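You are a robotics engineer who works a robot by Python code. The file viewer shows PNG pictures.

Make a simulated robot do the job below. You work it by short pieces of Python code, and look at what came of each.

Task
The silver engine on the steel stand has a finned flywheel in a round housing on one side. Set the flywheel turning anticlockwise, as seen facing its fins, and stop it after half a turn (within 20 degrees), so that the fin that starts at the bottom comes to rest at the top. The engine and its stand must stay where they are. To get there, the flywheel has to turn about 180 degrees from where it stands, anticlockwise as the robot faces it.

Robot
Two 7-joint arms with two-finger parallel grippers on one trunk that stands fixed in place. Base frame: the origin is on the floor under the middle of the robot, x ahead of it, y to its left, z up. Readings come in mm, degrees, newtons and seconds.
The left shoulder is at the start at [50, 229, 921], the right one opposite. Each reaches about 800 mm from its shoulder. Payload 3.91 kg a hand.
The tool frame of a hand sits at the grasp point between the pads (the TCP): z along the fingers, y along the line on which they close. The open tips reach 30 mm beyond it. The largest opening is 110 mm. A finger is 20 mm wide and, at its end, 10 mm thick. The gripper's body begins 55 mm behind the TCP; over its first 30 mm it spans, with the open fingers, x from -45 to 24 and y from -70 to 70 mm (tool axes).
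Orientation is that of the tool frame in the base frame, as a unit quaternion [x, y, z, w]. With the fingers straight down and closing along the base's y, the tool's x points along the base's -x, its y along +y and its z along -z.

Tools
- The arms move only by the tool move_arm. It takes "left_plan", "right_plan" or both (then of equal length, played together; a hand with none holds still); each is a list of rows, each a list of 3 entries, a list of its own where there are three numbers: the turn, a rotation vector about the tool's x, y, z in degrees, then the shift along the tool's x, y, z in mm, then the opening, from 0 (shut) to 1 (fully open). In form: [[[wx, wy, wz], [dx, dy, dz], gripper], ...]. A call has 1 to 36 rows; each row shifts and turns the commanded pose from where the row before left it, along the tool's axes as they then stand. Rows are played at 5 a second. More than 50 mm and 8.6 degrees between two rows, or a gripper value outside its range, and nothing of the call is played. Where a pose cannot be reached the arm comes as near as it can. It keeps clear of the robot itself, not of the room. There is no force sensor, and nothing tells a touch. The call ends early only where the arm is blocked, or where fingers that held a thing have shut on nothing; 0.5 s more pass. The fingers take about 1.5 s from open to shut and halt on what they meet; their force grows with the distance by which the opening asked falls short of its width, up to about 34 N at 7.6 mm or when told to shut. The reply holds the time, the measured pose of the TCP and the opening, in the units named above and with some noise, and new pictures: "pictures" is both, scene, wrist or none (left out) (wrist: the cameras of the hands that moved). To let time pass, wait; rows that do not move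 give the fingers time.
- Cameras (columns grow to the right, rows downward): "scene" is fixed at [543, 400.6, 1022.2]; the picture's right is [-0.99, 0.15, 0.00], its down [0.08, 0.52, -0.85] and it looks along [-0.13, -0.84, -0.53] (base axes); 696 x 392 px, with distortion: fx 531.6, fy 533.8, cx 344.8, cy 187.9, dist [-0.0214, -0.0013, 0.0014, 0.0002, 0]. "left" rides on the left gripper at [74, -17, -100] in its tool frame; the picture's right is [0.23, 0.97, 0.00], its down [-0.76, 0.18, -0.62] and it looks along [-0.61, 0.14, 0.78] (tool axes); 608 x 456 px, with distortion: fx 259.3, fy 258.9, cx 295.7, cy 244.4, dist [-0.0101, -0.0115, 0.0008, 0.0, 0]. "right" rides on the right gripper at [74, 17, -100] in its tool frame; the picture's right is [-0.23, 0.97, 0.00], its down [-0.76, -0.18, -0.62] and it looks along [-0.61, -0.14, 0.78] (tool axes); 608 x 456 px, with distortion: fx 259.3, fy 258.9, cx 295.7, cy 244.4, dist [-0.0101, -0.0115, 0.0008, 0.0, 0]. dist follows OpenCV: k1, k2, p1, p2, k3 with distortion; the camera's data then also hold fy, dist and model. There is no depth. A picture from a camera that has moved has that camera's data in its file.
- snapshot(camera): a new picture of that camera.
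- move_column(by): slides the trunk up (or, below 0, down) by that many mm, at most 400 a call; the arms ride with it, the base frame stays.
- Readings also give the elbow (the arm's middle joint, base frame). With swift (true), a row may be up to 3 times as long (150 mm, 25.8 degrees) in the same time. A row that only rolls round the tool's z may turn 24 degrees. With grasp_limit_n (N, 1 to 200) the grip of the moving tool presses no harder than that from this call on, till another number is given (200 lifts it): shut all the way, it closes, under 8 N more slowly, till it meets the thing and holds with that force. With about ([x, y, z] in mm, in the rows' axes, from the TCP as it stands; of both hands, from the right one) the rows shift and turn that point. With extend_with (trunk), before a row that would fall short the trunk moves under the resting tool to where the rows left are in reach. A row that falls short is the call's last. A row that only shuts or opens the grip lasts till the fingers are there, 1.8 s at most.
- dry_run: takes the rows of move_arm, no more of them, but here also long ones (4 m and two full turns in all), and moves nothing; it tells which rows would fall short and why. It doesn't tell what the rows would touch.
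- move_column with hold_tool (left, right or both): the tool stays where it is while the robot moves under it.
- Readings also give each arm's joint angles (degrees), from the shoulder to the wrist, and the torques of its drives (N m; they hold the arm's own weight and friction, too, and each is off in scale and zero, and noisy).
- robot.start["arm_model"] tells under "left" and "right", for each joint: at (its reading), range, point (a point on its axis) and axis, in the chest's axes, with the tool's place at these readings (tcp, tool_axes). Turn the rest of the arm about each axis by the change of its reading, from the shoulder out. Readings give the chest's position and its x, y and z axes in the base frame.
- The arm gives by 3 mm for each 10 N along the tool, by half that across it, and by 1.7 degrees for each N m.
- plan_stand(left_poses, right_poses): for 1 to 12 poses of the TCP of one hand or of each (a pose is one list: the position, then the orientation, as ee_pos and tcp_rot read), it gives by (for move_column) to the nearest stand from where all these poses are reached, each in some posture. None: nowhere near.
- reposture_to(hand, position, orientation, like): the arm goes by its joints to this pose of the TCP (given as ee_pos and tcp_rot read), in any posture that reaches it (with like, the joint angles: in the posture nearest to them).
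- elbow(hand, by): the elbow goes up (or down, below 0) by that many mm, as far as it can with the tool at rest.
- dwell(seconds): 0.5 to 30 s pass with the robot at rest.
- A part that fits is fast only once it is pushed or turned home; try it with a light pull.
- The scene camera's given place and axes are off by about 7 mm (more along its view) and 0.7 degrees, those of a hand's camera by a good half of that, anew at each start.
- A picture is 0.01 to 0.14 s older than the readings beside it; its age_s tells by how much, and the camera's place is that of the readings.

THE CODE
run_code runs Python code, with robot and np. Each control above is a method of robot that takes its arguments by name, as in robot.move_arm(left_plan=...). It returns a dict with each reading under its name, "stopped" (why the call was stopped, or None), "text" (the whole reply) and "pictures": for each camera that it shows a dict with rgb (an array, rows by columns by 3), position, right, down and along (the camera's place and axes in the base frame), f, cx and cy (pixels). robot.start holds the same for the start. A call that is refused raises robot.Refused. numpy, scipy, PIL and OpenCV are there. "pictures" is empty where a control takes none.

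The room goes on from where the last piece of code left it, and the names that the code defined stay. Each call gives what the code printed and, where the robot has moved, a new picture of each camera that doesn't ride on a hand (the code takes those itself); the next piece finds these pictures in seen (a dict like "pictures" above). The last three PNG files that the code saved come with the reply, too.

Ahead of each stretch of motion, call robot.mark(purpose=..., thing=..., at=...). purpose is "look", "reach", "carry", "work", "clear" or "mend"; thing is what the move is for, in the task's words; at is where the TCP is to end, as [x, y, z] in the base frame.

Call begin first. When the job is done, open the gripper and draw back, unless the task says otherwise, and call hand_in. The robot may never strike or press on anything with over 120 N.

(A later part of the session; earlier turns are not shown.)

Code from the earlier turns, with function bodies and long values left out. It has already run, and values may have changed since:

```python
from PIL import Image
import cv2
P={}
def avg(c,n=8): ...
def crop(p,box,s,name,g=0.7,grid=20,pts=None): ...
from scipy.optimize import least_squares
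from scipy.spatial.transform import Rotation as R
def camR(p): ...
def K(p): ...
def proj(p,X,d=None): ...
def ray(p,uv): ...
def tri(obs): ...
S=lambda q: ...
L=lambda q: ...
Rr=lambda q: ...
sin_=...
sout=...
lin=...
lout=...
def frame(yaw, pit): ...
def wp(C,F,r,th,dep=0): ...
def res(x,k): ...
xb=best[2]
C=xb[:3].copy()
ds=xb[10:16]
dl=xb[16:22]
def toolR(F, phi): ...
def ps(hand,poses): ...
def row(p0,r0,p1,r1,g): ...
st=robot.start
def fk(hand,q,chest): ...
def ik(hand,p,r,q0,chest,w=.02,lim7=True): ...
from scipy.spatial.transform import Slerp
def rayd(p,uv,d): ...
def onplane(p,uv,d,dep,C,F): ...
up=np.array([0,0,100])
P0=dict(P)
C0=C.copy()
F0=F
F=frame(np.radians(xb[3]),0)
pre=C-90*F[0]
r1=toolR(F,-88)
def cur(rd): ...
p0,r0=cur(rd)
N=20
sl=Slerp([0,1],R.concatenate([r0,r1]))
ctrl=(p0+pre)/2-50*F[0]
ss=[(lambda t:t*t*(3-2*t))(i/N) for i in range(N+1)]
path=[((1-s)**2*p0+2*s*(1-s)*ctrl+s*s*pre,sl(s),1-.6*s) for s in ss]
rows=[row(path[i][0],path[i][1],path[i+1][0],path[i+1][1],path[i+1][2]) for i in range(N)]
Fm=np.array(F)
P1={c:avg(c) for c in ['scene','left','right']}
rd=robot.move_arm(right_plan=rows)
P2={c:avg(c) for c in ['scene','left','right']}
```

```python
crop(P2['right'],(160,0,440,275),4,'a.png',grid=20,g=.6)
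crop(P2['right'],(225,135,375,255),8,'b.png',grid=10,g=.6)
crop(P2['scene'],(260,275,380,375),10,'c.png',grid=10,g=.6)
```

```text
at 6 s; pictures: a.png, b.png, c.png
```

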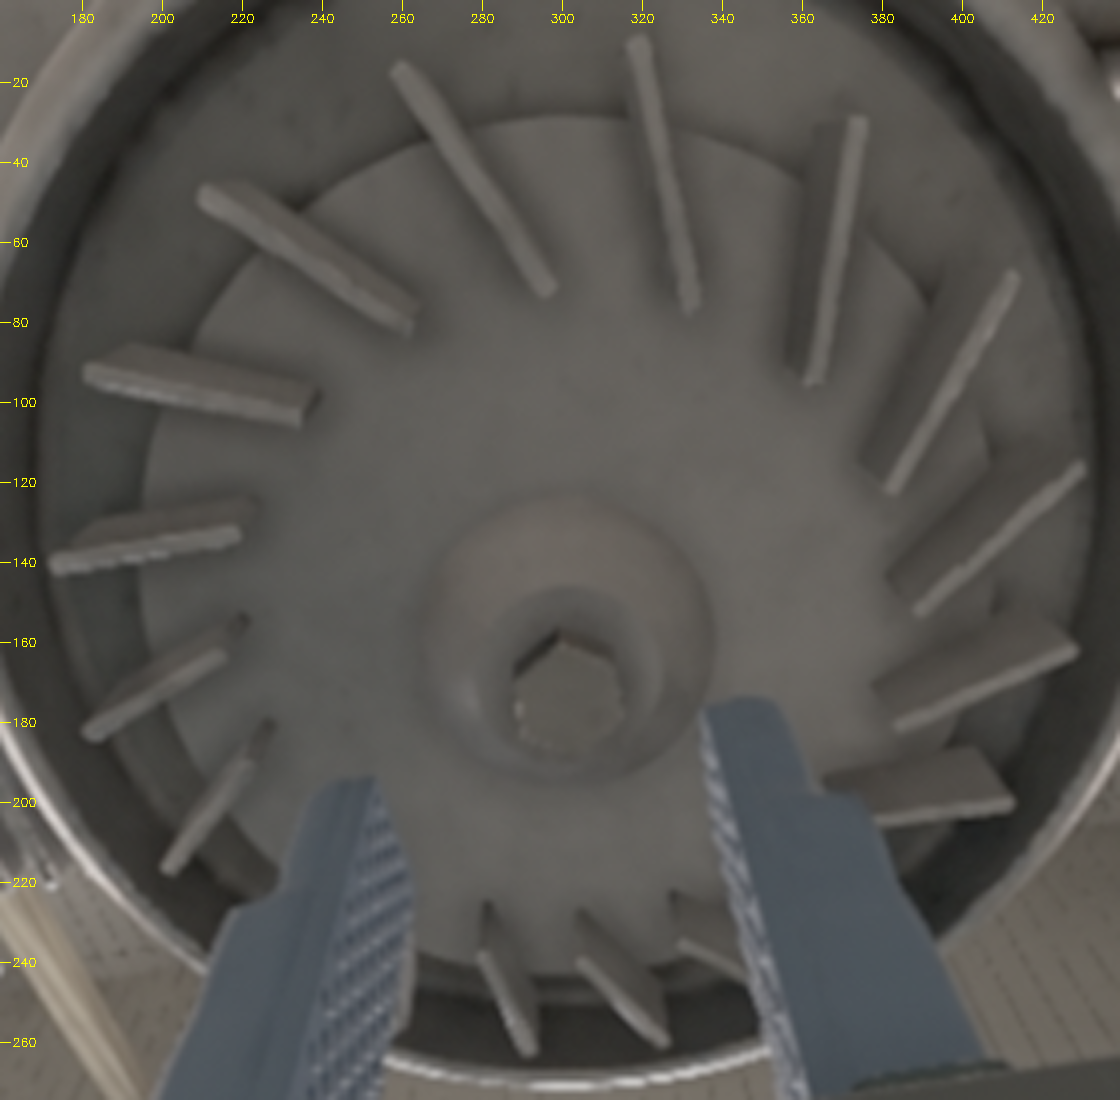

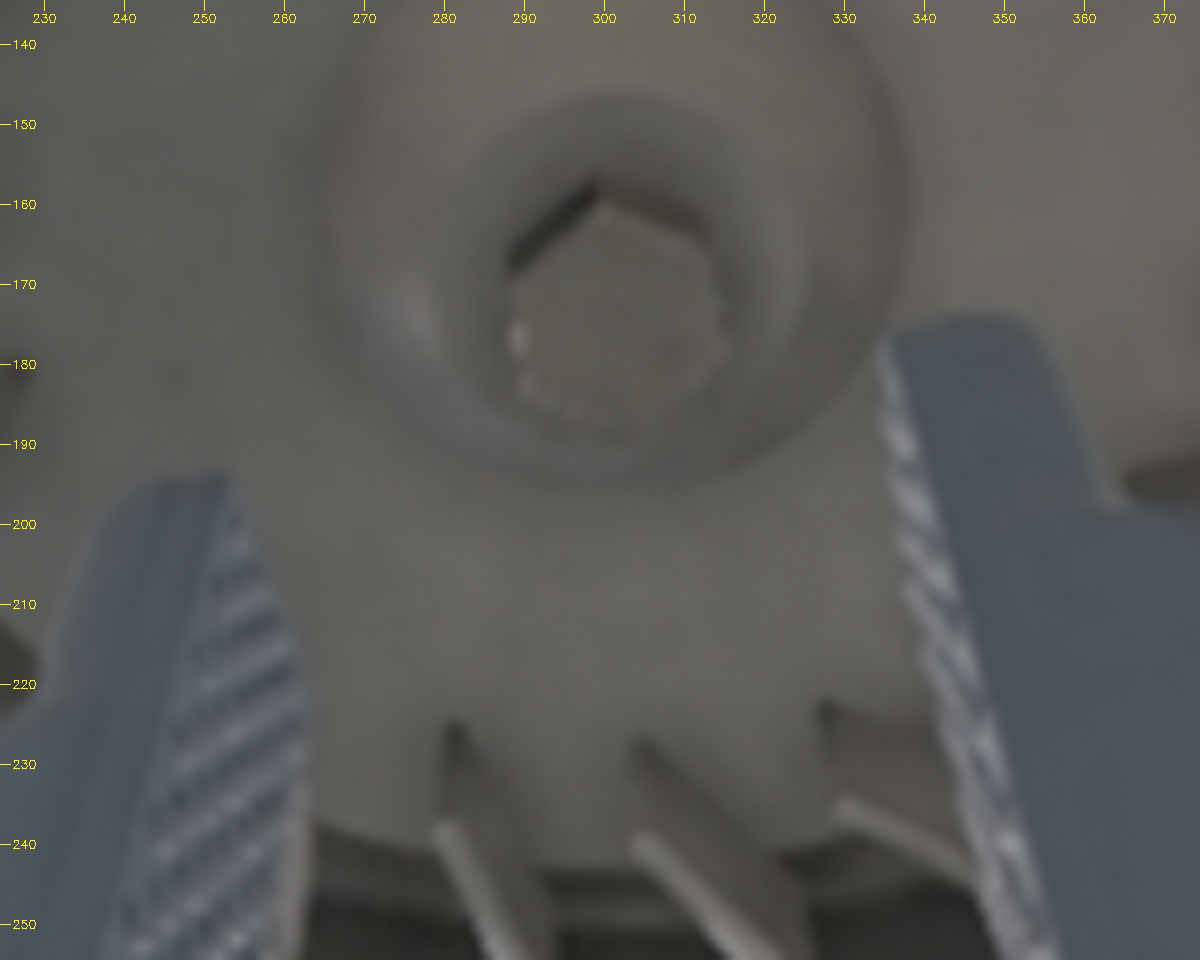

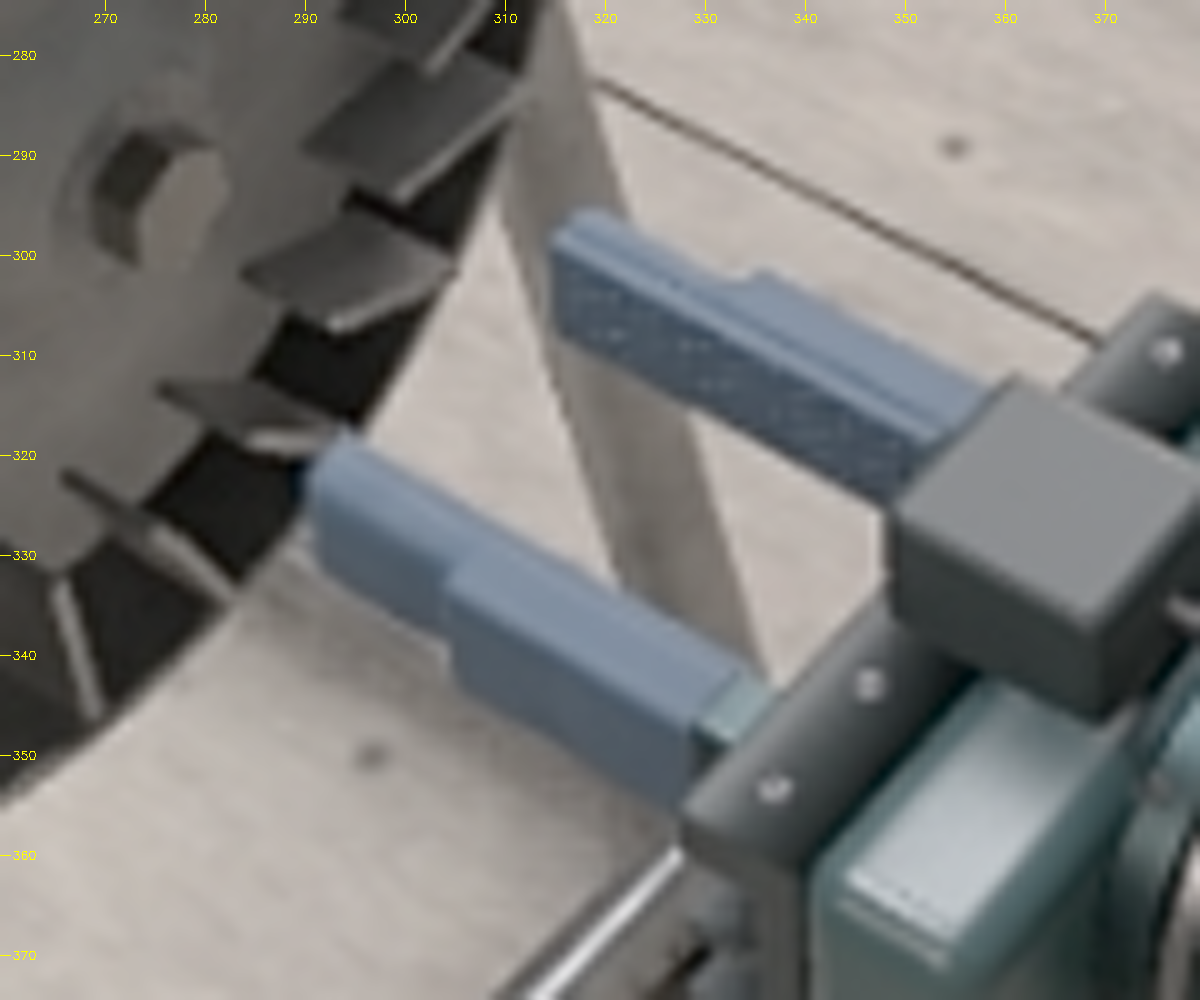

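```python
def tips(p,r,w): return np.array([p+r.apply([sx*10,sy*w/2,30]) for sy in (-1,1) for sx in (-1,1)])
tR0=tips(np.array(st['right_ee_pos']),R.from_quat(st['right_tcp_rot']),109.8)
tL0=tips(np.array(st['left_ee_pos']),R.from_quat(st['left_tcp_rot']),109.8)
crop(P0['scene'],(340,70,520,355),5,'a.png',grid=20,g=.6,pts=proj(P0['scene'],np.r_[tR0,tL0]))
crop(P0['right'],(170,150,430,260),5,'b.png',grid=20,g=.6,pts=proj(P0['right'],tR0))
crop(P0['left'],(160,150,420,260),5,'c.png',grid=20,g=.6,pts=proj(P0['left'],tL0))
print(proj(P2['scene'],tips(*cur(rd),44)),proj(P2['right'],tips(*cur(rd),44)))
```

```text
[[303.35519064 295.35403703]
 [304.20290926 304.86279643]
 [284.01268812 313.31086169]
 [285.16772077 322.916643  ]] [[267.68964612 226.79686499]
 [257.42584922 198.65661866]
 [338.93657877 213.00641279]
 [334.28839191 182.44428217]]
at 6 s; pictures: a.png, b.png, c.png
```

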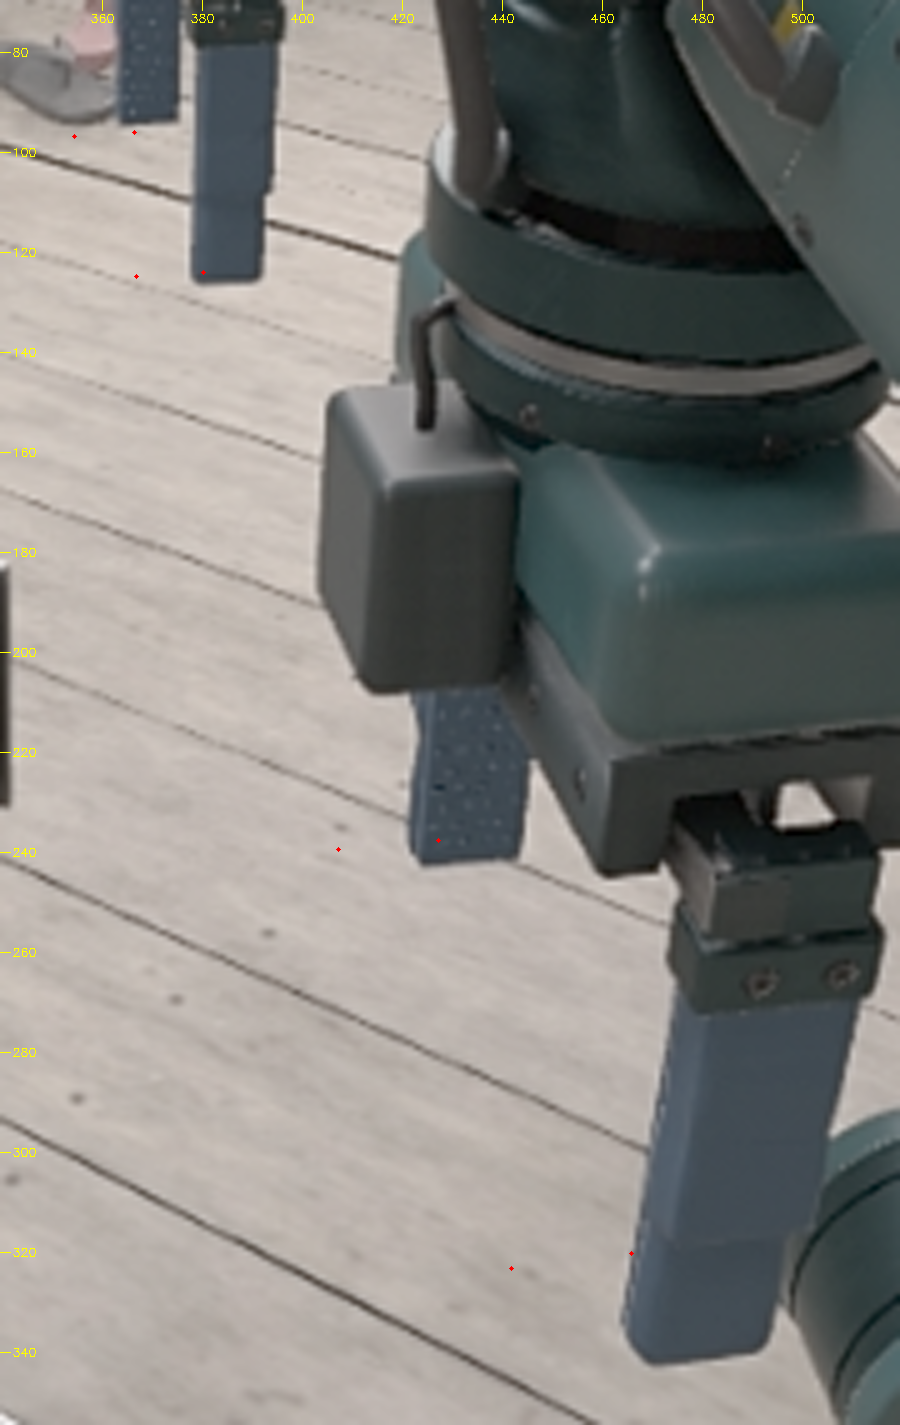

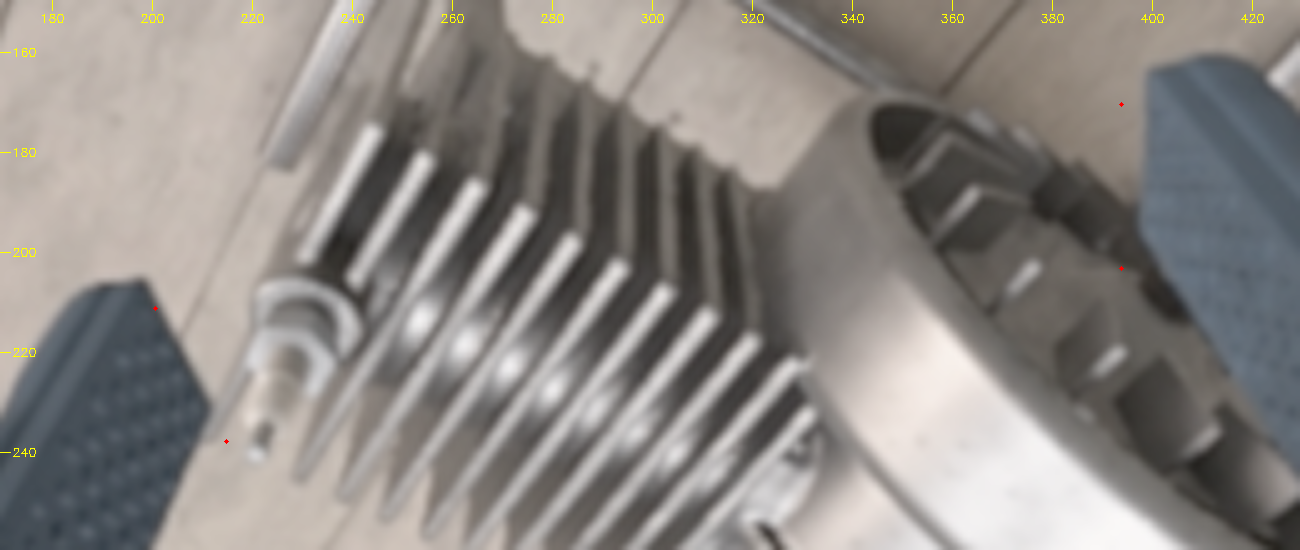

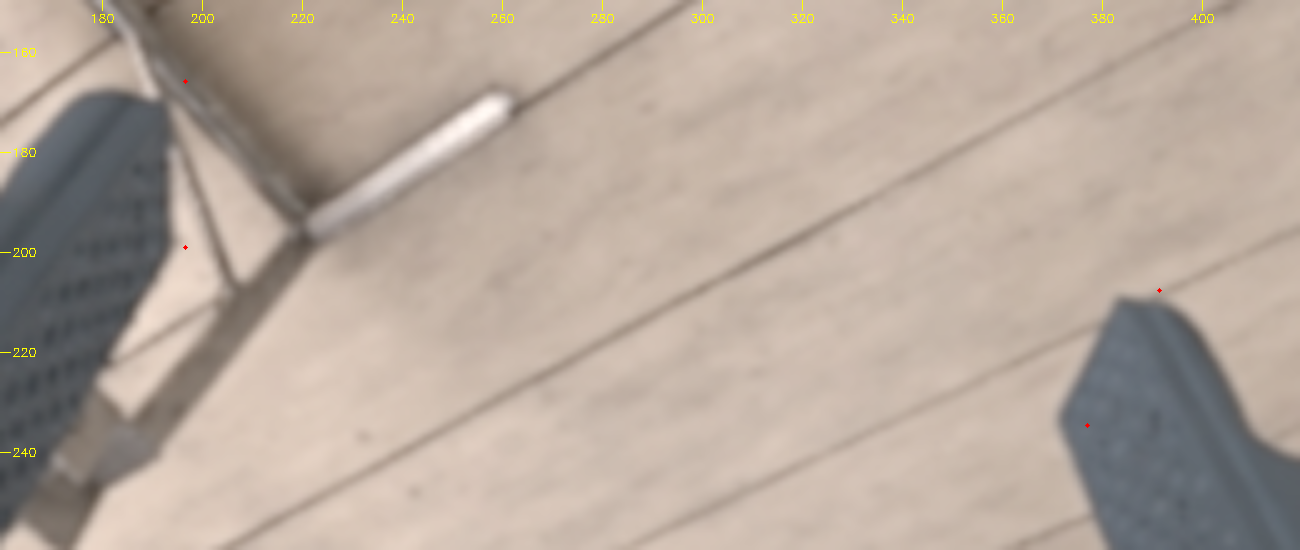

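```python
def cp(q,x0,y0,s): return np.array(q,float)/s+[x0-.5,y0-.5]
n_=(np.nan,np.nan)
rin=cp([(482,953),(580,958),(680,942),n_,(897,727),(917,613),(890,492),(813,384),(691,312),(548,296),(412,330),(302,418),(240,535),(224,655),(249,762)],160,0,4)
rout=cp([(528,1055),(665,1046),n_,(1014,802),(1077,650),(1084,466),(1015,272),(858,118),(637,36),(398,65),(200,195),(84,375),(52,567),(87,737),(167,872)],160,0,4)
l1in=cp([(95,222),(192,222),(289,249),(378,293),(450,348),(500,412),(530,478),(44,562),(147,626),(260,660)],0,120,5)
l1out=cp([n_,(66,116),(211,140),(344,194),(457,265),(541,349),(602,437),(7,697),(178,757),n_],0,120,5)
obs=[]  # (picture, cam index, kind, fin index, uv)
def addfins(p,ci,pin,pout,d,off=(0,0)):
    for kind,pp,r,dth in ((0,pin,xb[6],0),(1,pout,xb[7],xb[8])):
        pr=proj(p,wp(C0,F0,r,xb[5]+dth-20*np.arange(18)),d)+off
        for q in pp:
            if np.isfinite(q[0]): obs.append((p,ci,kind,int(np.argmin(np.linalg.norm(pr-q,axis=1))),q))
addfins(P0['scene'],0,sin_,sout,ds);addfins(P0['left'],1,lin,lout,dl);addfins(P1['left'],1,l1in,l1out,dl);addfins(P2['right'],2,rin,rout,None,(5,8))
# hand pose from the averaged camera data
def handpose(p,hand):
    s=1 if hand=='right' else -1
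    ref=P0[hand]; return None
p2,r2=cur(rd);tR2=tips(p2,r2,44)
known=[(P0['scene'],0,tR0[0],cp((120,126),340,70,5)),(P0['scene'],0,tR0[1],cp((179,122),340,70,5)),
 (P0['scene'],0,tL0[0],cp((419,866),340,70,5)),(P0['scene'],0,tL0[1],cp((519,858),340,70,5)),
 (P2['scene'],0,tR2[0],cp((552,238),260,275,10)),(P2['scene'],0,tR2[1],cp((557,333),260,275,10)),(P2['scene'],0,tR2[2],cp((346,425),260,275,10)),
 (P2['right'],2,tR2[1],cp((232,472),225,135,8)),(P2['right'],2,tR2[3],cp((880,335),225,135,8))]
for i,q in enumerate([(212,410),(144,277),(1141,225),(1147,70)]): known.append((P0['right'],2,tR0[i],cp(q,170,150,5)))
for i,q in enumerate([(172,258),(168,100),(1058,422),(1121,295)]): known.append((P0['left'],1,tL0[i],cp(q,160,150,5)))
free=[[(P0['scene'],0,(625/2-.5,290/2-.5)),(P0['right'],2,cp((258,453),170,150,5)),(P2['right'],2,(317/2-.5,486/2-.5))]]
nutobs=[(P2['right'],2,-90,cp((601,203),225,135,8)),(P2['right'],2,-150,cp((705,240),225,135,8)),(P2['right'],2,-30,cp((511,282),225,135,8)),(P2['right'],2,150,cp((728,355),225,135,8)),(P2['right'],2,30,cp((523,395),225,135,8))]+\
 [(P0['scene'],0,t,cp(q,245,265,18)) for t,q in zip([90,30,-30,-150,150],[(583,457),(662,447),(683,522),(525,665),(520,560)])]
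def res2(x,parts=False):
    C=x[:3];F=frame(*np.radians(x[3:5]));ph,ri,ro,sk=x[5:9];nd,nr,nph=x[9:12];D=x[12:30].reshape(3,6);Xf=x[30:33]
    a=[(proj(p,wp(C,F,ro if k else ri,ph+sk*k-20*i),D[ci])[0]-q)/.5 for p,ci,k,i,q in obs]
    b=[(proj(p,X,D[ci])[0]-q)/(.7 if ci==0 else 1.2) for p,ci,X,q in known]
    c=[(proj(p,Xf,D[ci])[0]-q)/1. for p,ci,q in free[0]]
    e=[(proj(p,wp(C,F,nr,t+nph,nd),D[ci])[0]-q)/.6 for p,ci,t,q in nutobs]
    pr=(D/np.array([[6,6,9,.6,.6,.6],[3,3,5,.35,.35,.35],[3,3,5,.35,.35,.35]])).ravel()
    if parts: return a,b,c,e
    return np.r_[np.ravel(a),np.ravel(b),np.ravel(c),np.ravel(e),pr]
s=least_squares(res2,np.r_[xb[:9],-4.5,11,2,ds,dl,np.zeros(6),480,-465,578],loss='soft_l1',f_scale=2)
x2=s.x;sd=np.sqrt(np.diag(np.linalg.inv(s.jac.T@s.jac)))
print(s.cost,x2[:12].round(2),sd[:12].round(2));print(x2[12:30].reshape(3,6).round(2))
for z in res2(x2,True): print(np.sqrt(np.mean(np.square(z))).round(2),np.abs(z).max().round(1))
print(np.round(res2(x2,True)[1],1).tolist())
C=x2[:3];F=frame(*np.radians(x2[3:5]))
print('nut face in tool',r2.inv().apply(C+x2[9]*F[0]-p2),'axis in tool',r2.inv().apply(F[0]))
print('cam in tool',r2.inv().apply(P2['right']['position']-p2), 'cmd',pre)
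```

```text
113.75283150836414 [ 569.23 -219.72  459.65  -44.85   -0.01   82.87   63.68   93.11   11.86   -3.73   10.91    0.31] [0.43 0.49 0.39 0.17 0.16 0.12 0.15 0.21 0.09 0.39 0.21 1.11]
[[-8.51 -2.2  18.76  0.1   0.48 -0.2 ]
 [ 2.51  0.41 -7.92  0.15 -0.44 -0.08]
 [-0.81  2.34  2.8   0.21 -0.31  0.41]]
0.86 2.6
1.42 3.2
0.34 0.6
0.82 1.4
[[0.9, 0.6], [1.4, 0.6], [0.2, -0.1], [1.3, -0.8], [-2.4, 0.3], [-1.9, 0.5], [-0.9, 0.1], [3.0, -1.0], [1.0, -0.2], [1.1, 0.7], [0.5, -0.1], [-1.5, 2.9], [-2.0, 0.6], [1.1, -0.9], [1.7, -0.7], [-3.2, -0.2], [-2.9, -0.4]]
nut face in tool [-7.04455489  0.73371508 80.52988075] axis in tool [-0.00048256 -0.00373304  0.99999292]
cam in tool [  74.66053668   15.80847798 -101.61769672] cmd [ 509.07886573 -162.9250288   452.04122996]
at 6 s; pictures: none, as the robot has not moved
```

```python
r=robot.snapshot(camera='right');print(r.keys())
def readavg(n=20):
    rs=[robot.snapshot(camera='right') for i in range(n)]
    cpos=np.array([r['pictures']['right']['position'] for r in rs]);print('cam',cpos.mean(0).round(2),cpos.std(0).round(2))
    if 'right_ee_pos' in rs[0]:
        ps_=np.array([r['right_ee_pos'] for r in rs]);print(ps_.mean(0),ps_.std(0))
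        return ps_.mean(0),R.from_quat([r['right_tcp_rot'] for r in rs]).mean()
print(readavg())
for h in ['left','right']:
    print(R.from_quat(st[h+'_tcp_rot']).inv().apply(P0[h]['position']-st[h+'_ee_pos']))
print(P0['right']['position'],P1['right']['position'],P0['left']['position'],P1['left']['position'],P2['left']['position'])
```

```text
dict_keys(['stopped', 'text', 'taken', 'pictures'])
cam [445.5 -80.4 377.6] [0. 0. 0.]
None
[  72.2  -16.5 -100.5]
[  74.2   17.  -100.2]
[ 318.5 -339.6  818.1] [ 319.3 -339.   718.6] [339.3  42.7 840.3] [339.1  41.6 741.6] [338.5  41.5 741.3]
at 6 s; pictures: none, as the robot has not moved
```

```python
def orth(M): u,s,vt=np.linalg.svd(M); return u@vt
CT={'right':(np.array([74,17,-100.]),orth(np.array([[-.227,.974,0],[-.7615,-.1775,-.6233],[-.607,-.1413,.782]]))),
    'left':(np.array([74,-17,-100.]),orth(np.array([[.227,.974,0],[-.7615,.1775,-.6233],[-.607,.1413,.782]])))}
def toolfromcam(p,h):
    r=R.from_matrix(camR(p).T@CT[h][1]);return p['position']-r.apply(CT[h][0]),r
def tie(p,h,tp,tr):
    p['position']=tp+tr.apply(CT[h][0]);p['right'],p['down'],p['along']=tr.apply(CT[h][1])
def bestpose(p,h,rd):
    a,b=toolfromcam(p,h);tp=(a+np.array(rd[h+'_ee_pos']))/2;tr=R.concatenate([b,R.from_quat(rd[h+'_tcp_rot'])]).mean()
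    print(h,a.round(1),rd[h+'_ee_pos']);tie(p,h,tp,tr);return tp,tr
pr0=bestpose(P0['right'],'right',st);pl0=bestpose(P0['left'],'left',st);pl1=bestpose(P1['left'],'left',rd);p2,r2=bestpose(P2['right'],'right',rd)
tR0[:]=tips(*pr0,109.8);tL0[:]=tips(*pl0,109.8);tR2[:]=tips(p2,r2,44)
s=least_squares(res2,x2,loss='soft_l1',f_scale=2)
x2=s.x
print(s.cost,x2[:12].round(2));print(x2[12:30].reshape(3,6).round(2))
print(np.round(res2(x2,True)[1],1).tolist())
C=x2[:3];F=frame(*np.radians(x2[3:5]))
print('nut face in tool',r2.inv().apply(C+x2[9]*F[0]-p2),'axis in tool',r2.inv().apply(F[0]))
print(np.degrees((r1.inv()*r2).as_rotvec()))
```

```text
right [ 392.4 -356.5  718. ] [392.7, -356.6, 717.9]
left [413.4  59.8 740.4] [411.5, 59.2, 739.8]
left [413.   58.7 641.6] [412.3, 60.6, 640.4]
right [ 506.4 -161.1  452. ] [508.6, -161.2, 452.7]
108.97244130766408 [ 569.63 -219.67  459.51  -45.     -0.1    82.52   63.85   93.34   11.86   -3.73   10.94    0.01]
[[-10.65  -4.28  17.54   0.26   0.31  -0.35]
 [  2.3    1.57  -9.04   0.5   -0.46  -0.46]
 [ -0.63   2.76   1.69   0.13  -0.01   0.23]]
[[0.2, 0.2], [0.7, 0.2], [-0.2, 0.4], [0.8, -0.4], [-1.0, 0.1], [-0.5, 0.3], [0.8, -0.0], [1.1, -0.2], [-0.9, 0.2], [2.4, 0.6], [1.8, -0.1], [-1.1, 2.2], [-1.7, -0.0], [2.1, -0.2], [2.6, 0.4], [-3.6, -0.9], [-3.5, -0.9]]
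nut face in tool [-7.30643975  1.8876165  81.57300999] axis in tool [ 0.00099633 -0.0049989   0.99998701]
[-0.16469381  0.05167669 -0.02324202]
at 6 s; pictures: none, as the robot has not moved
```

```python
def ease(n):
    t=np.linspace(0,1,n+1);return np.diff(t*t*(3-2*t))
robot.mark(purpose='reach',thing='flywheel (its centre nut)',at=[float(v) for v in (C-26.5*F[0]).round()])
w=ease(5);g=.4-.12*np.cumsum(w)
rows=[[list(map(float,k*np.array([.2,0,1.5]))),list(map(float,k*np.array([-7.2,1.6,44]))),float(gg)] for k,gg in zip(w,g)]
rd=robot.move_arm(right_plan=rows);print(rd['text'])
P3={c:avg(c) for c in ['scene','left','right']}
p3,r3=bestpose(P3['right'],'right',rd);bestpose(P3['left'],'left',rd)
D=x2[12:30].reshape(3,6)
def model(x,rot=0):
    C=x[:3];F=frame(*np.radians(x[3:5]));t=x[5]+rot-20*np.arange(18)
    return np.r_[wp(C,F,x[6],t),wp(C,F,x[7],t+x[8]),wp(C,F,x[10],30+rot+x[11]+60*np.arange(6),x[9])]
tR3=tips(p3,r3,rd['right_width'])
M=np.r_[model(x2),tR3]
crop(P3['right'],(120,0,490,300),3,'a.png',grid=20,g=.6,pts=proj(P3['right'],M,D[2]))
crop(P3['left'],(0,120,130,250),8,'b.png',grid=10,g=.6,pts=proj(P3['left'],M,D[1]))
crop(P3['scene'],(255,265,335,345),12,'c.png',grid=10,g=.6,pts=proj(P3['scene'],M,D[0]))
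print('nut face in tool',r3.inv().apply(C+x2[9]*F[0]-p3))
```

```text
time_s: 7.4
left_ee_pos: [412.3, 60.6, 640.4]
left_tcp_rot: [0.0, 1.0, 0.0, 0.0]
left_width: 109.8
left_joint angles: [65.8, 20.4, -60.1, 105.9, 72.0, -115.1, 75.5]
left_joint torques: [11.6, -0.22, 4.52, 2.15, -0.05, 0.03, -0.06]
left_elbow: [324.6, 321.5, 709.9]
right_ee_pos: [540.4, -190.2, 456.7]
right_tcp_rot: [0.266, 0.654, -0.274, 0.653]
right_width: 32.0
right_joint angles: [35.0, 11.5, -73.1, 64.1, -47.9, -98.0, 109.5]
right_joint torques: [10.45, -0.82, 2.48, 5.05, -0.99, -0.21, -0.04]
right_elbow: [231.3, -270.7, 572.9]
right joints allow a turn about the tool's z of: [60.0, -320.0]
trunk travel left (down, up): [-41.0, 462.0]
chest position: [0.1, 0.9, 820.1]
chest axes: [[1.0, 0.0, 0.0], [0.0, 1.0, 0.0], [0.0, 0.0, 1.0]]
right [ 539.6 -190.3  457.4] [540.4, -190.2, 456.7]
left [412.4  58.7 641.3] [412.3, 60.6, 640.4]
nut face in tool [-2.3182226   0.01532372 38.00062542]
at 7 s; pictures: scene, a.png, b.png, c.png
```

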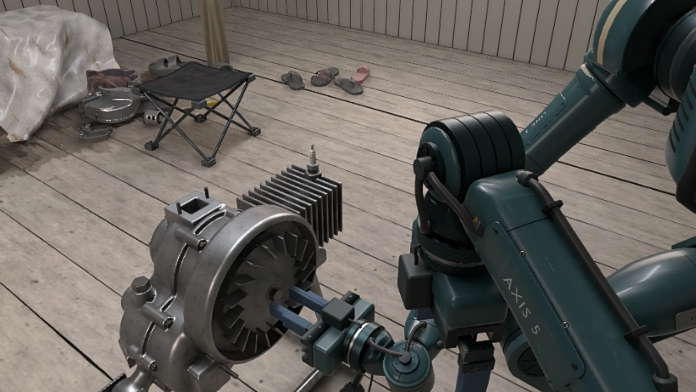

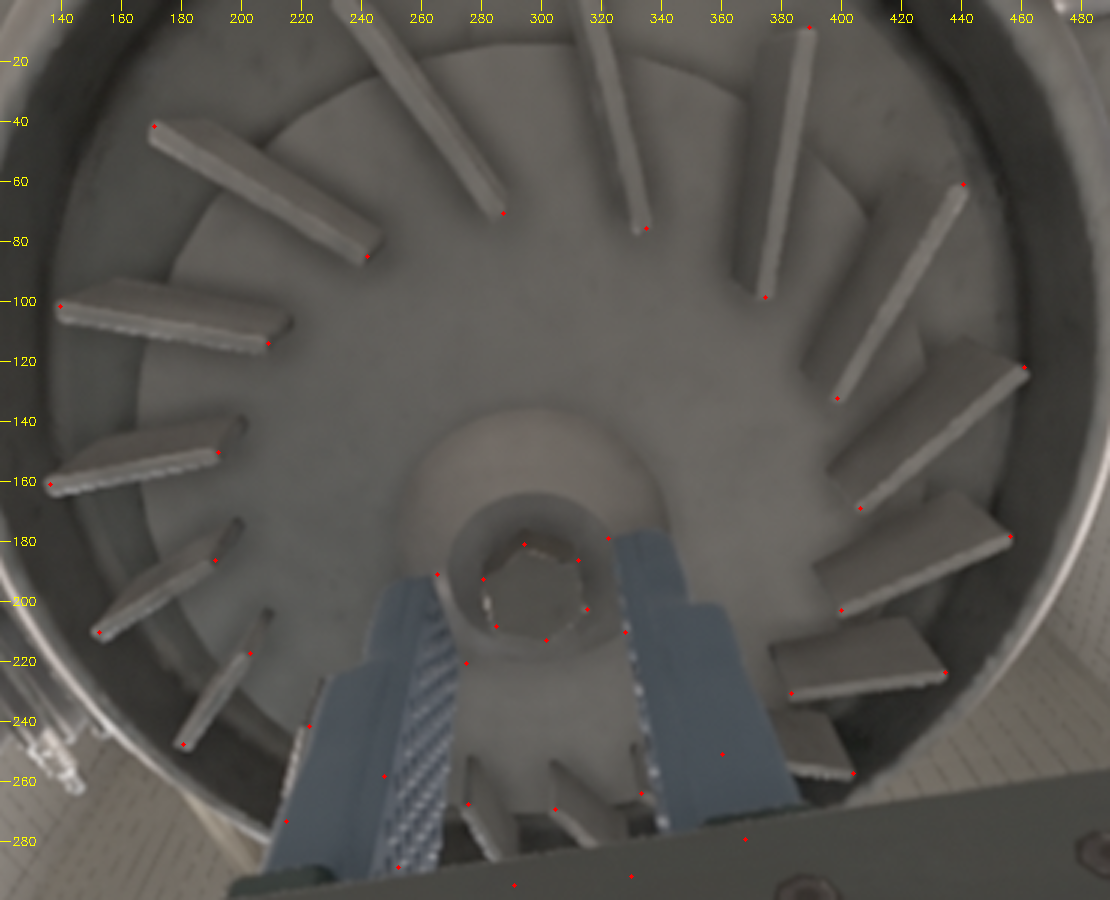

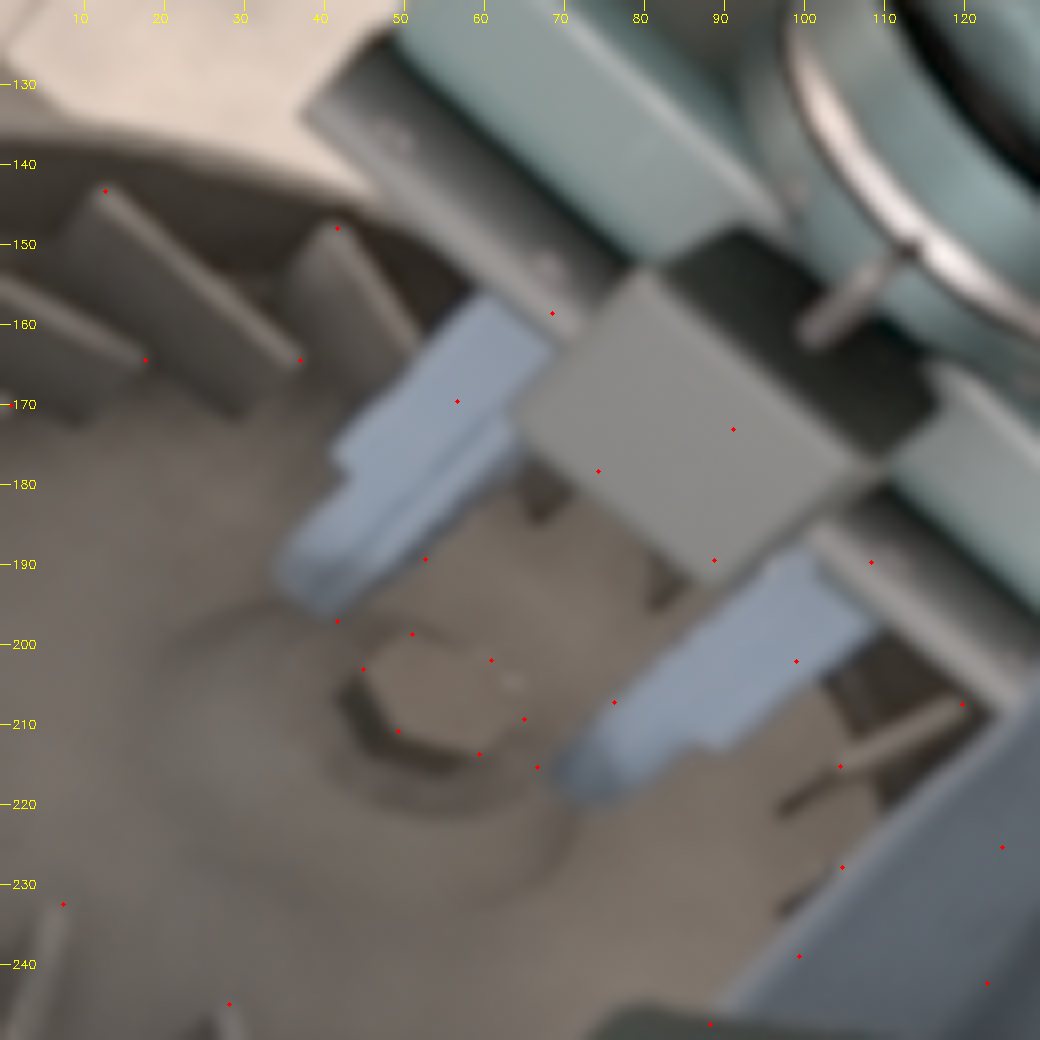

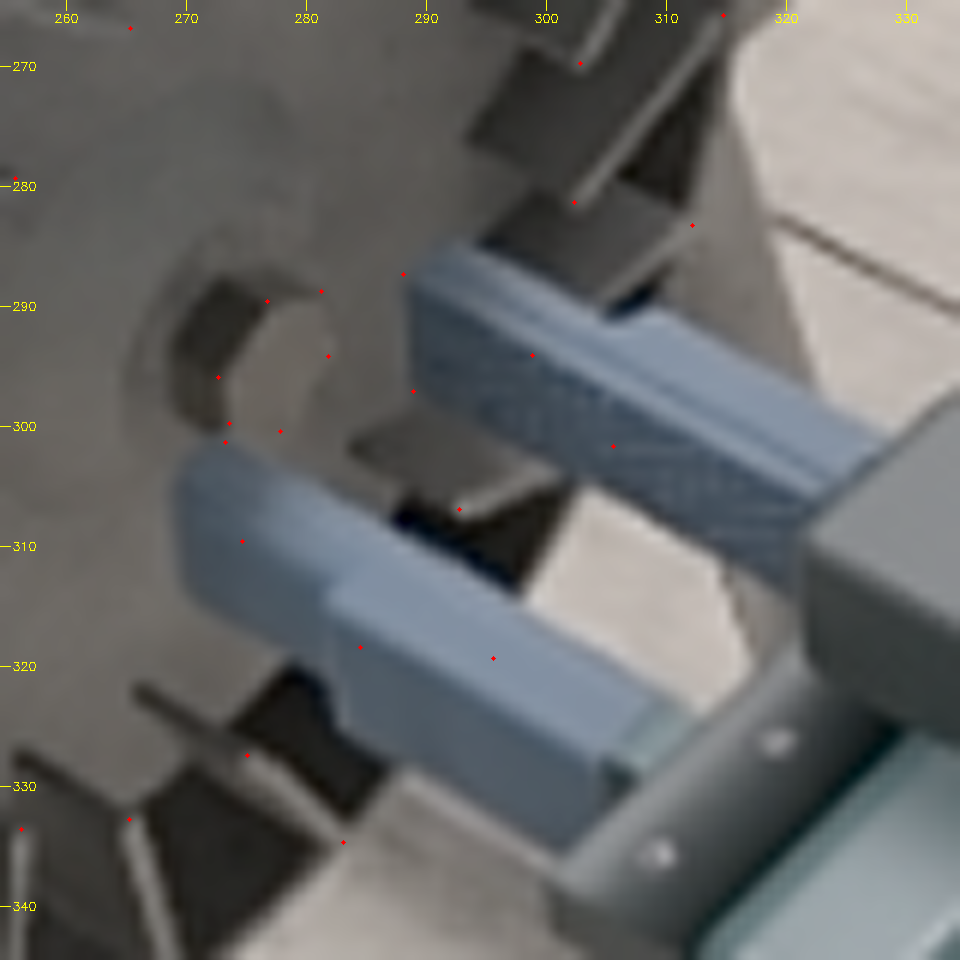

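```python
robot.mark(purpose='reach',thing='flywheel (its centre nut)',at=[float(v) for v in (C-26.5*F[0]).round()])
rows=[[[0,0,0],list(map(float,k*np.array([-2.0,-.1,15]))),.28] for k in ease(3)]+[[[0,0,0],[0,0,0],0.]]
rd=robot.move_arm(right_plan=rows);print(rd['text'])
def look(rot,rd):
    Q={c:avg(c) for c in ['scene','left','right']}
    p,r=bestpose(Q['right'],'right',rd);tie(Q['left'],'left',*pl1)
    M=np.r_[model(x2,rot),tips(p,r,rd['right_width'])]
    crop(Q['right'],(120,0,490,300),3,'a.png',grid=20,g=.6,pts=proj(Q['right'],M,D[2]))
    crop(Q['left'],(0,120,160,300),6,'b.png',grid=10,g=.6,pts=proj(Q['left'],M,D[1]))
    crop(Q['scene'],(200,210,350,370),6,'c.png',grid=10,g=.6,pts=proj(Q['scene'],M,D[0]))
    xx=r.apply([1,0,0])
    print('nut face in tool',r.inv().apply(C+x2[9]*F[0]-p).round(1),'axis',r.inv().apply(F[0]).round(4),'phi',np.degrees(np.arctan2(xx@F[2],xx@F[1])).round(1))
    return Q
P4=look(0,rd)
print(robot.dry_run(right_plan=[[[0,0,-10],[0,0,0],0]]*18)['text'])
```

```text
time_s: 8.7
left_ee_pos: [412.3, 60.6, 640.4]
left_tcp_rot: [0.0, 1.0, 0.0, 0.0]
left_width: 109.8
left_joint angles: [65.8, 20.4, -60.1, 105.9, 72.0, -115.1, 75.5]
left_joint torques: [11.01, -0.91, 4.8, 1.66, -0.01, 0.07, -0.06]
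left_elbow: [324.6, 321.5, 709.9]
right_ee_pos: [552.8, -202.9, 460.8]
right_tcp_rot: [0.268, 0.654, -0.27, 0.653]
right_width: 18.8
right_joint angles: [35.9, 12.5, -72.1, 63.8, -47.3, -96.1, 109.7]
right_joint torques: [10.1, -0.07, 2.6, 4.86, -0.96, -0.25, -0.1]
right_elbow: [234.8, -278.3, 577.1]
right joints allow a turn about the tool's z of: [60.0, -320.0]
trunk travel left (down, up): [-41.0, 462.0]
chest position: [0.1, 0.9, 820.1]
chest axes: [[1.0, 0.0, 0.0], [0.0, 1.0, 0.0], [0.0, 0.0, 1.0]]
right [ 551.3 -200.6  460.3] [552.8, -202.9, 460.8]
nut face in tool [ 1.  -0.3 21.4] axis [ 0.001  -0.0042  1.    ] phi -89.8
every row is in reach
at 9 s; pictures: scene, a.png, b.png, c.png
```

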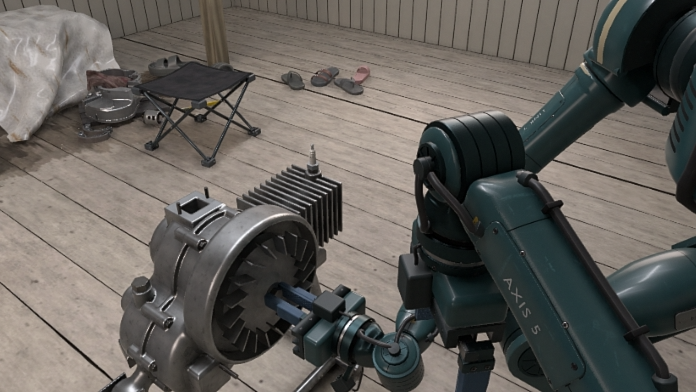

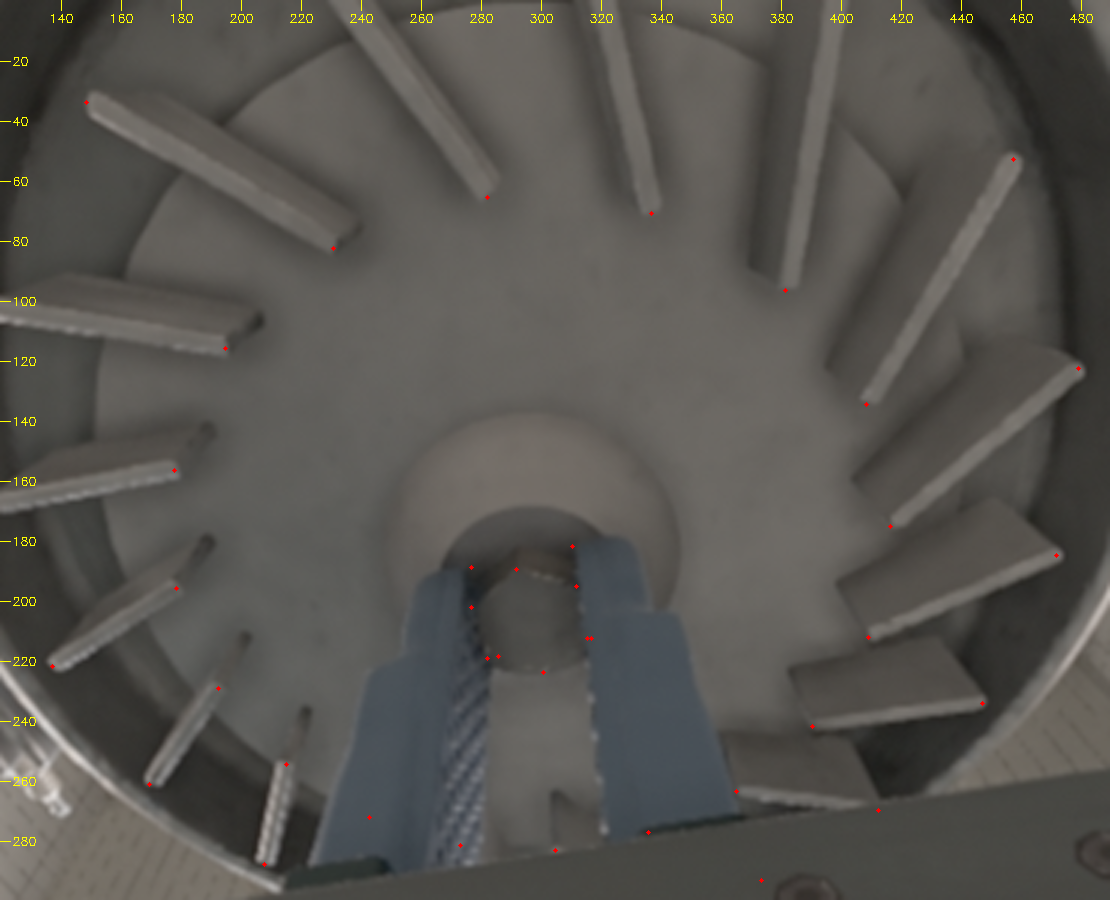

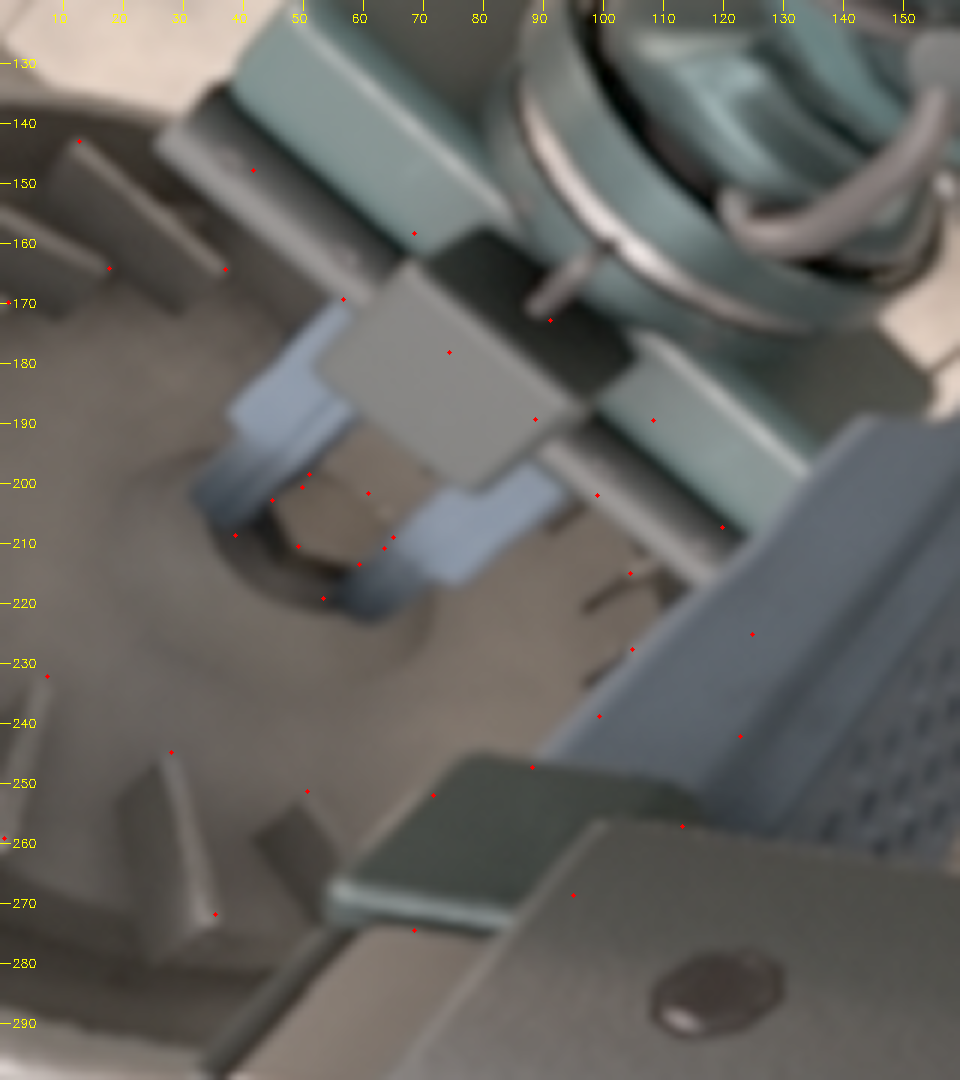

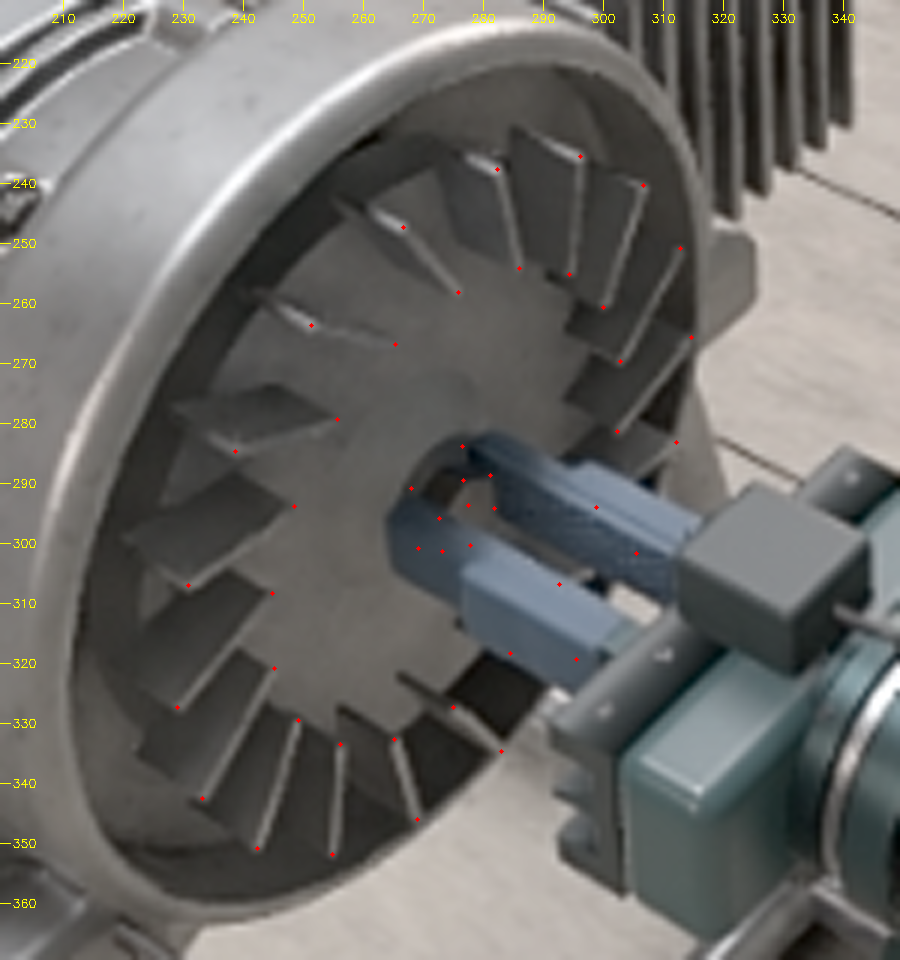

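```python
from scipy.ndimage import gaussian_filter as gf
def rect(p,d,rot=0,dep=20,Rm=90,s=5):
    n=2*Rm*s;ii,jj=np.mgrid[0:n,0:n];x=(jj-n/2)/s;y=-(ii-n/2)/s
    c,sn=np.cos(np.radians(rot)),np.sin(np.radians(rot))
    X=C+dep*F[0]+(c*x-sn*y).reshape(-1,1)*F[1]+(sn*x+c*y).reshape(-1,1)*F[2]
    uv=proj(p,X,d).reshape(n,n,2).astype(np.float32)
    return cv2.remap(p['rgb'].mean(2).astype(np.float32),uv[...,0],uv[...,1],cv2.INTER_CUBIC)
def hp(a): return gf(a,1.5)/np.maximum(gf(a,12),1)-1
def show(a): return np.clip(128+a*2500,0,255).astype(np.uint8)
q=avg('right',30);P4['right']['rgb']=q['rgb']
Image.fromarray(np.hstack([show(hp(rect(Q['right'],D[2],Rm=70,s=4))) for Q in (P2,P3,P4)])).save('a.png')
```

```text
at 9 s; pictures: a.png
```

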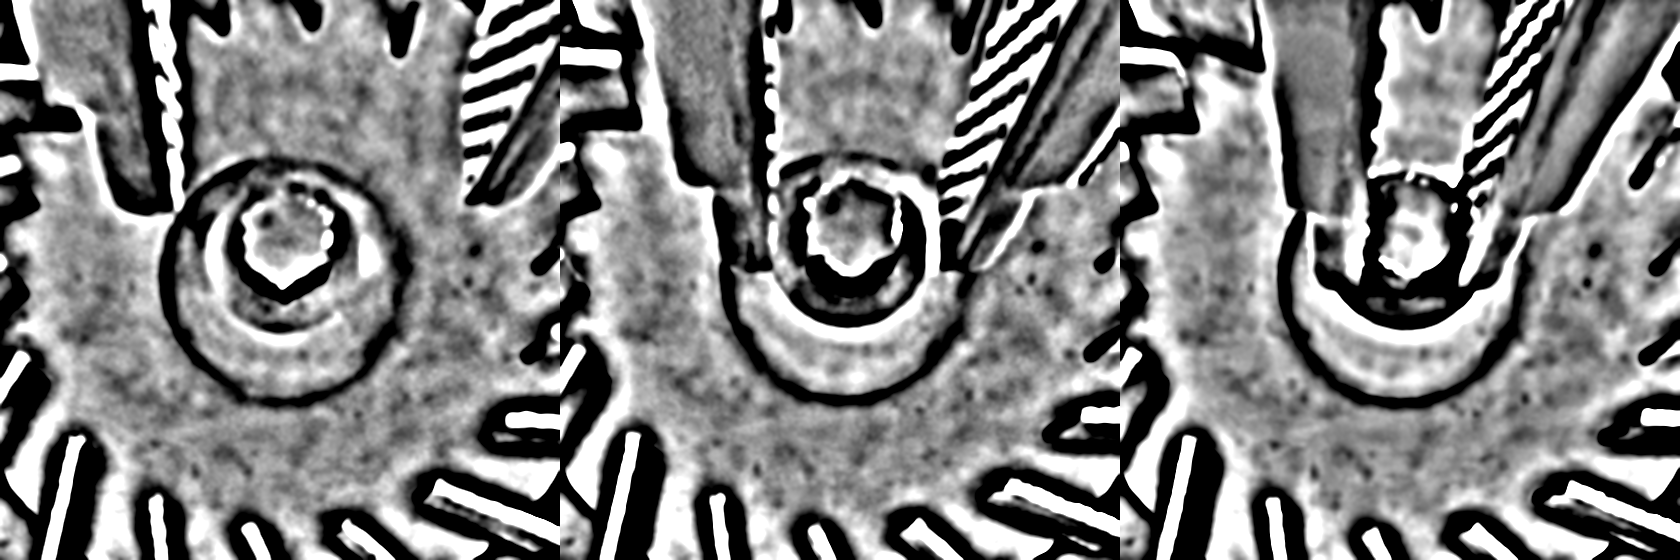

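```python
v=np.minimum(1,np.minimum(np.arange(1,29),np.arange(28,0,-1))/6.);v=v/v.sum()*180
rows=[[[0,0,-float(k)],[0,0,0],0.] for k in v];print(v.max())
dr=robot.dry_run(right_plan=rows,about=[1.,-.2,0.]);print(dr['text'])
if 'every row is in reach' in dr['text']:
    robot.mark(purpose='work',thing='flywheel',at=[float(v) for v in (C-26*F[0]).round()])
    rd=robot.move_arm(right_plan=rows,about=[1.,-.2,0.]);print(rd['text'],rd['stopped'])
    P5=look(180,rd);P5['right']['rgb']=avg('right',30)['rgb']
    Image.fromarray(np.hstack([show(hp(rect(Q['right'],D[2],rot=t,Rm=70,s=4))) for Q,t in ((P4,0),(P5,180))])).save('b.png')
```

```text
7.8260869565217375
every row is in reach
time_s: 14.6
left_ee_pos: [412.3, 60.5, 640.3]
left_tcp_rot: [0.0, 1.0, 0.0, 0.0]
left_width: 109.8
left_joint angles: [65.8, 20.3, -60.1, 105.9, 72.1, -115.1, 75.5]
left_joint torques: [11.39, -0.45, 4.8, 1.53, 0.06, 0.08, -0.05]
left_elbow: [326.1, 321.3, 710.6]
right_ee_pos: [551.8, -202.5, 459.4]
right_tcp_rot: [0.653, -0.273, 0.652, 0.271]
right_width: 18.8
right_joint angles: [54.5, 12.4, -106.9, 63.3, -13.5, -105.7, -53.3]
right_joint torques: [11.2, 0.6, 2.37, 2.97, -0.63, -1.04, -0.61]
right_elbow: [297.4, -277.9, 639.0]
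right joints allow a turn about the tool's z of: [240.0, -140.0]
trunk travel left (down, up): [-41.0, 462.0]
chest position: [0.2, 0.9, 819.8]
chest axes: [[1.0, 0.0, -0.0002], [0.0, 1.0, 0.0001], [0.0002, -0.0001, 1.0]] None
right [ 551.1 -201.7  457.8] [551.8, -202.5, 459.4]
nut face in tool [ 1.  -0.5 21.5] axis [ 0.0003 -0.0038  1.    ] phi 89.8
at 15 s; pictures: scene, a.png, c.png, b.png
```

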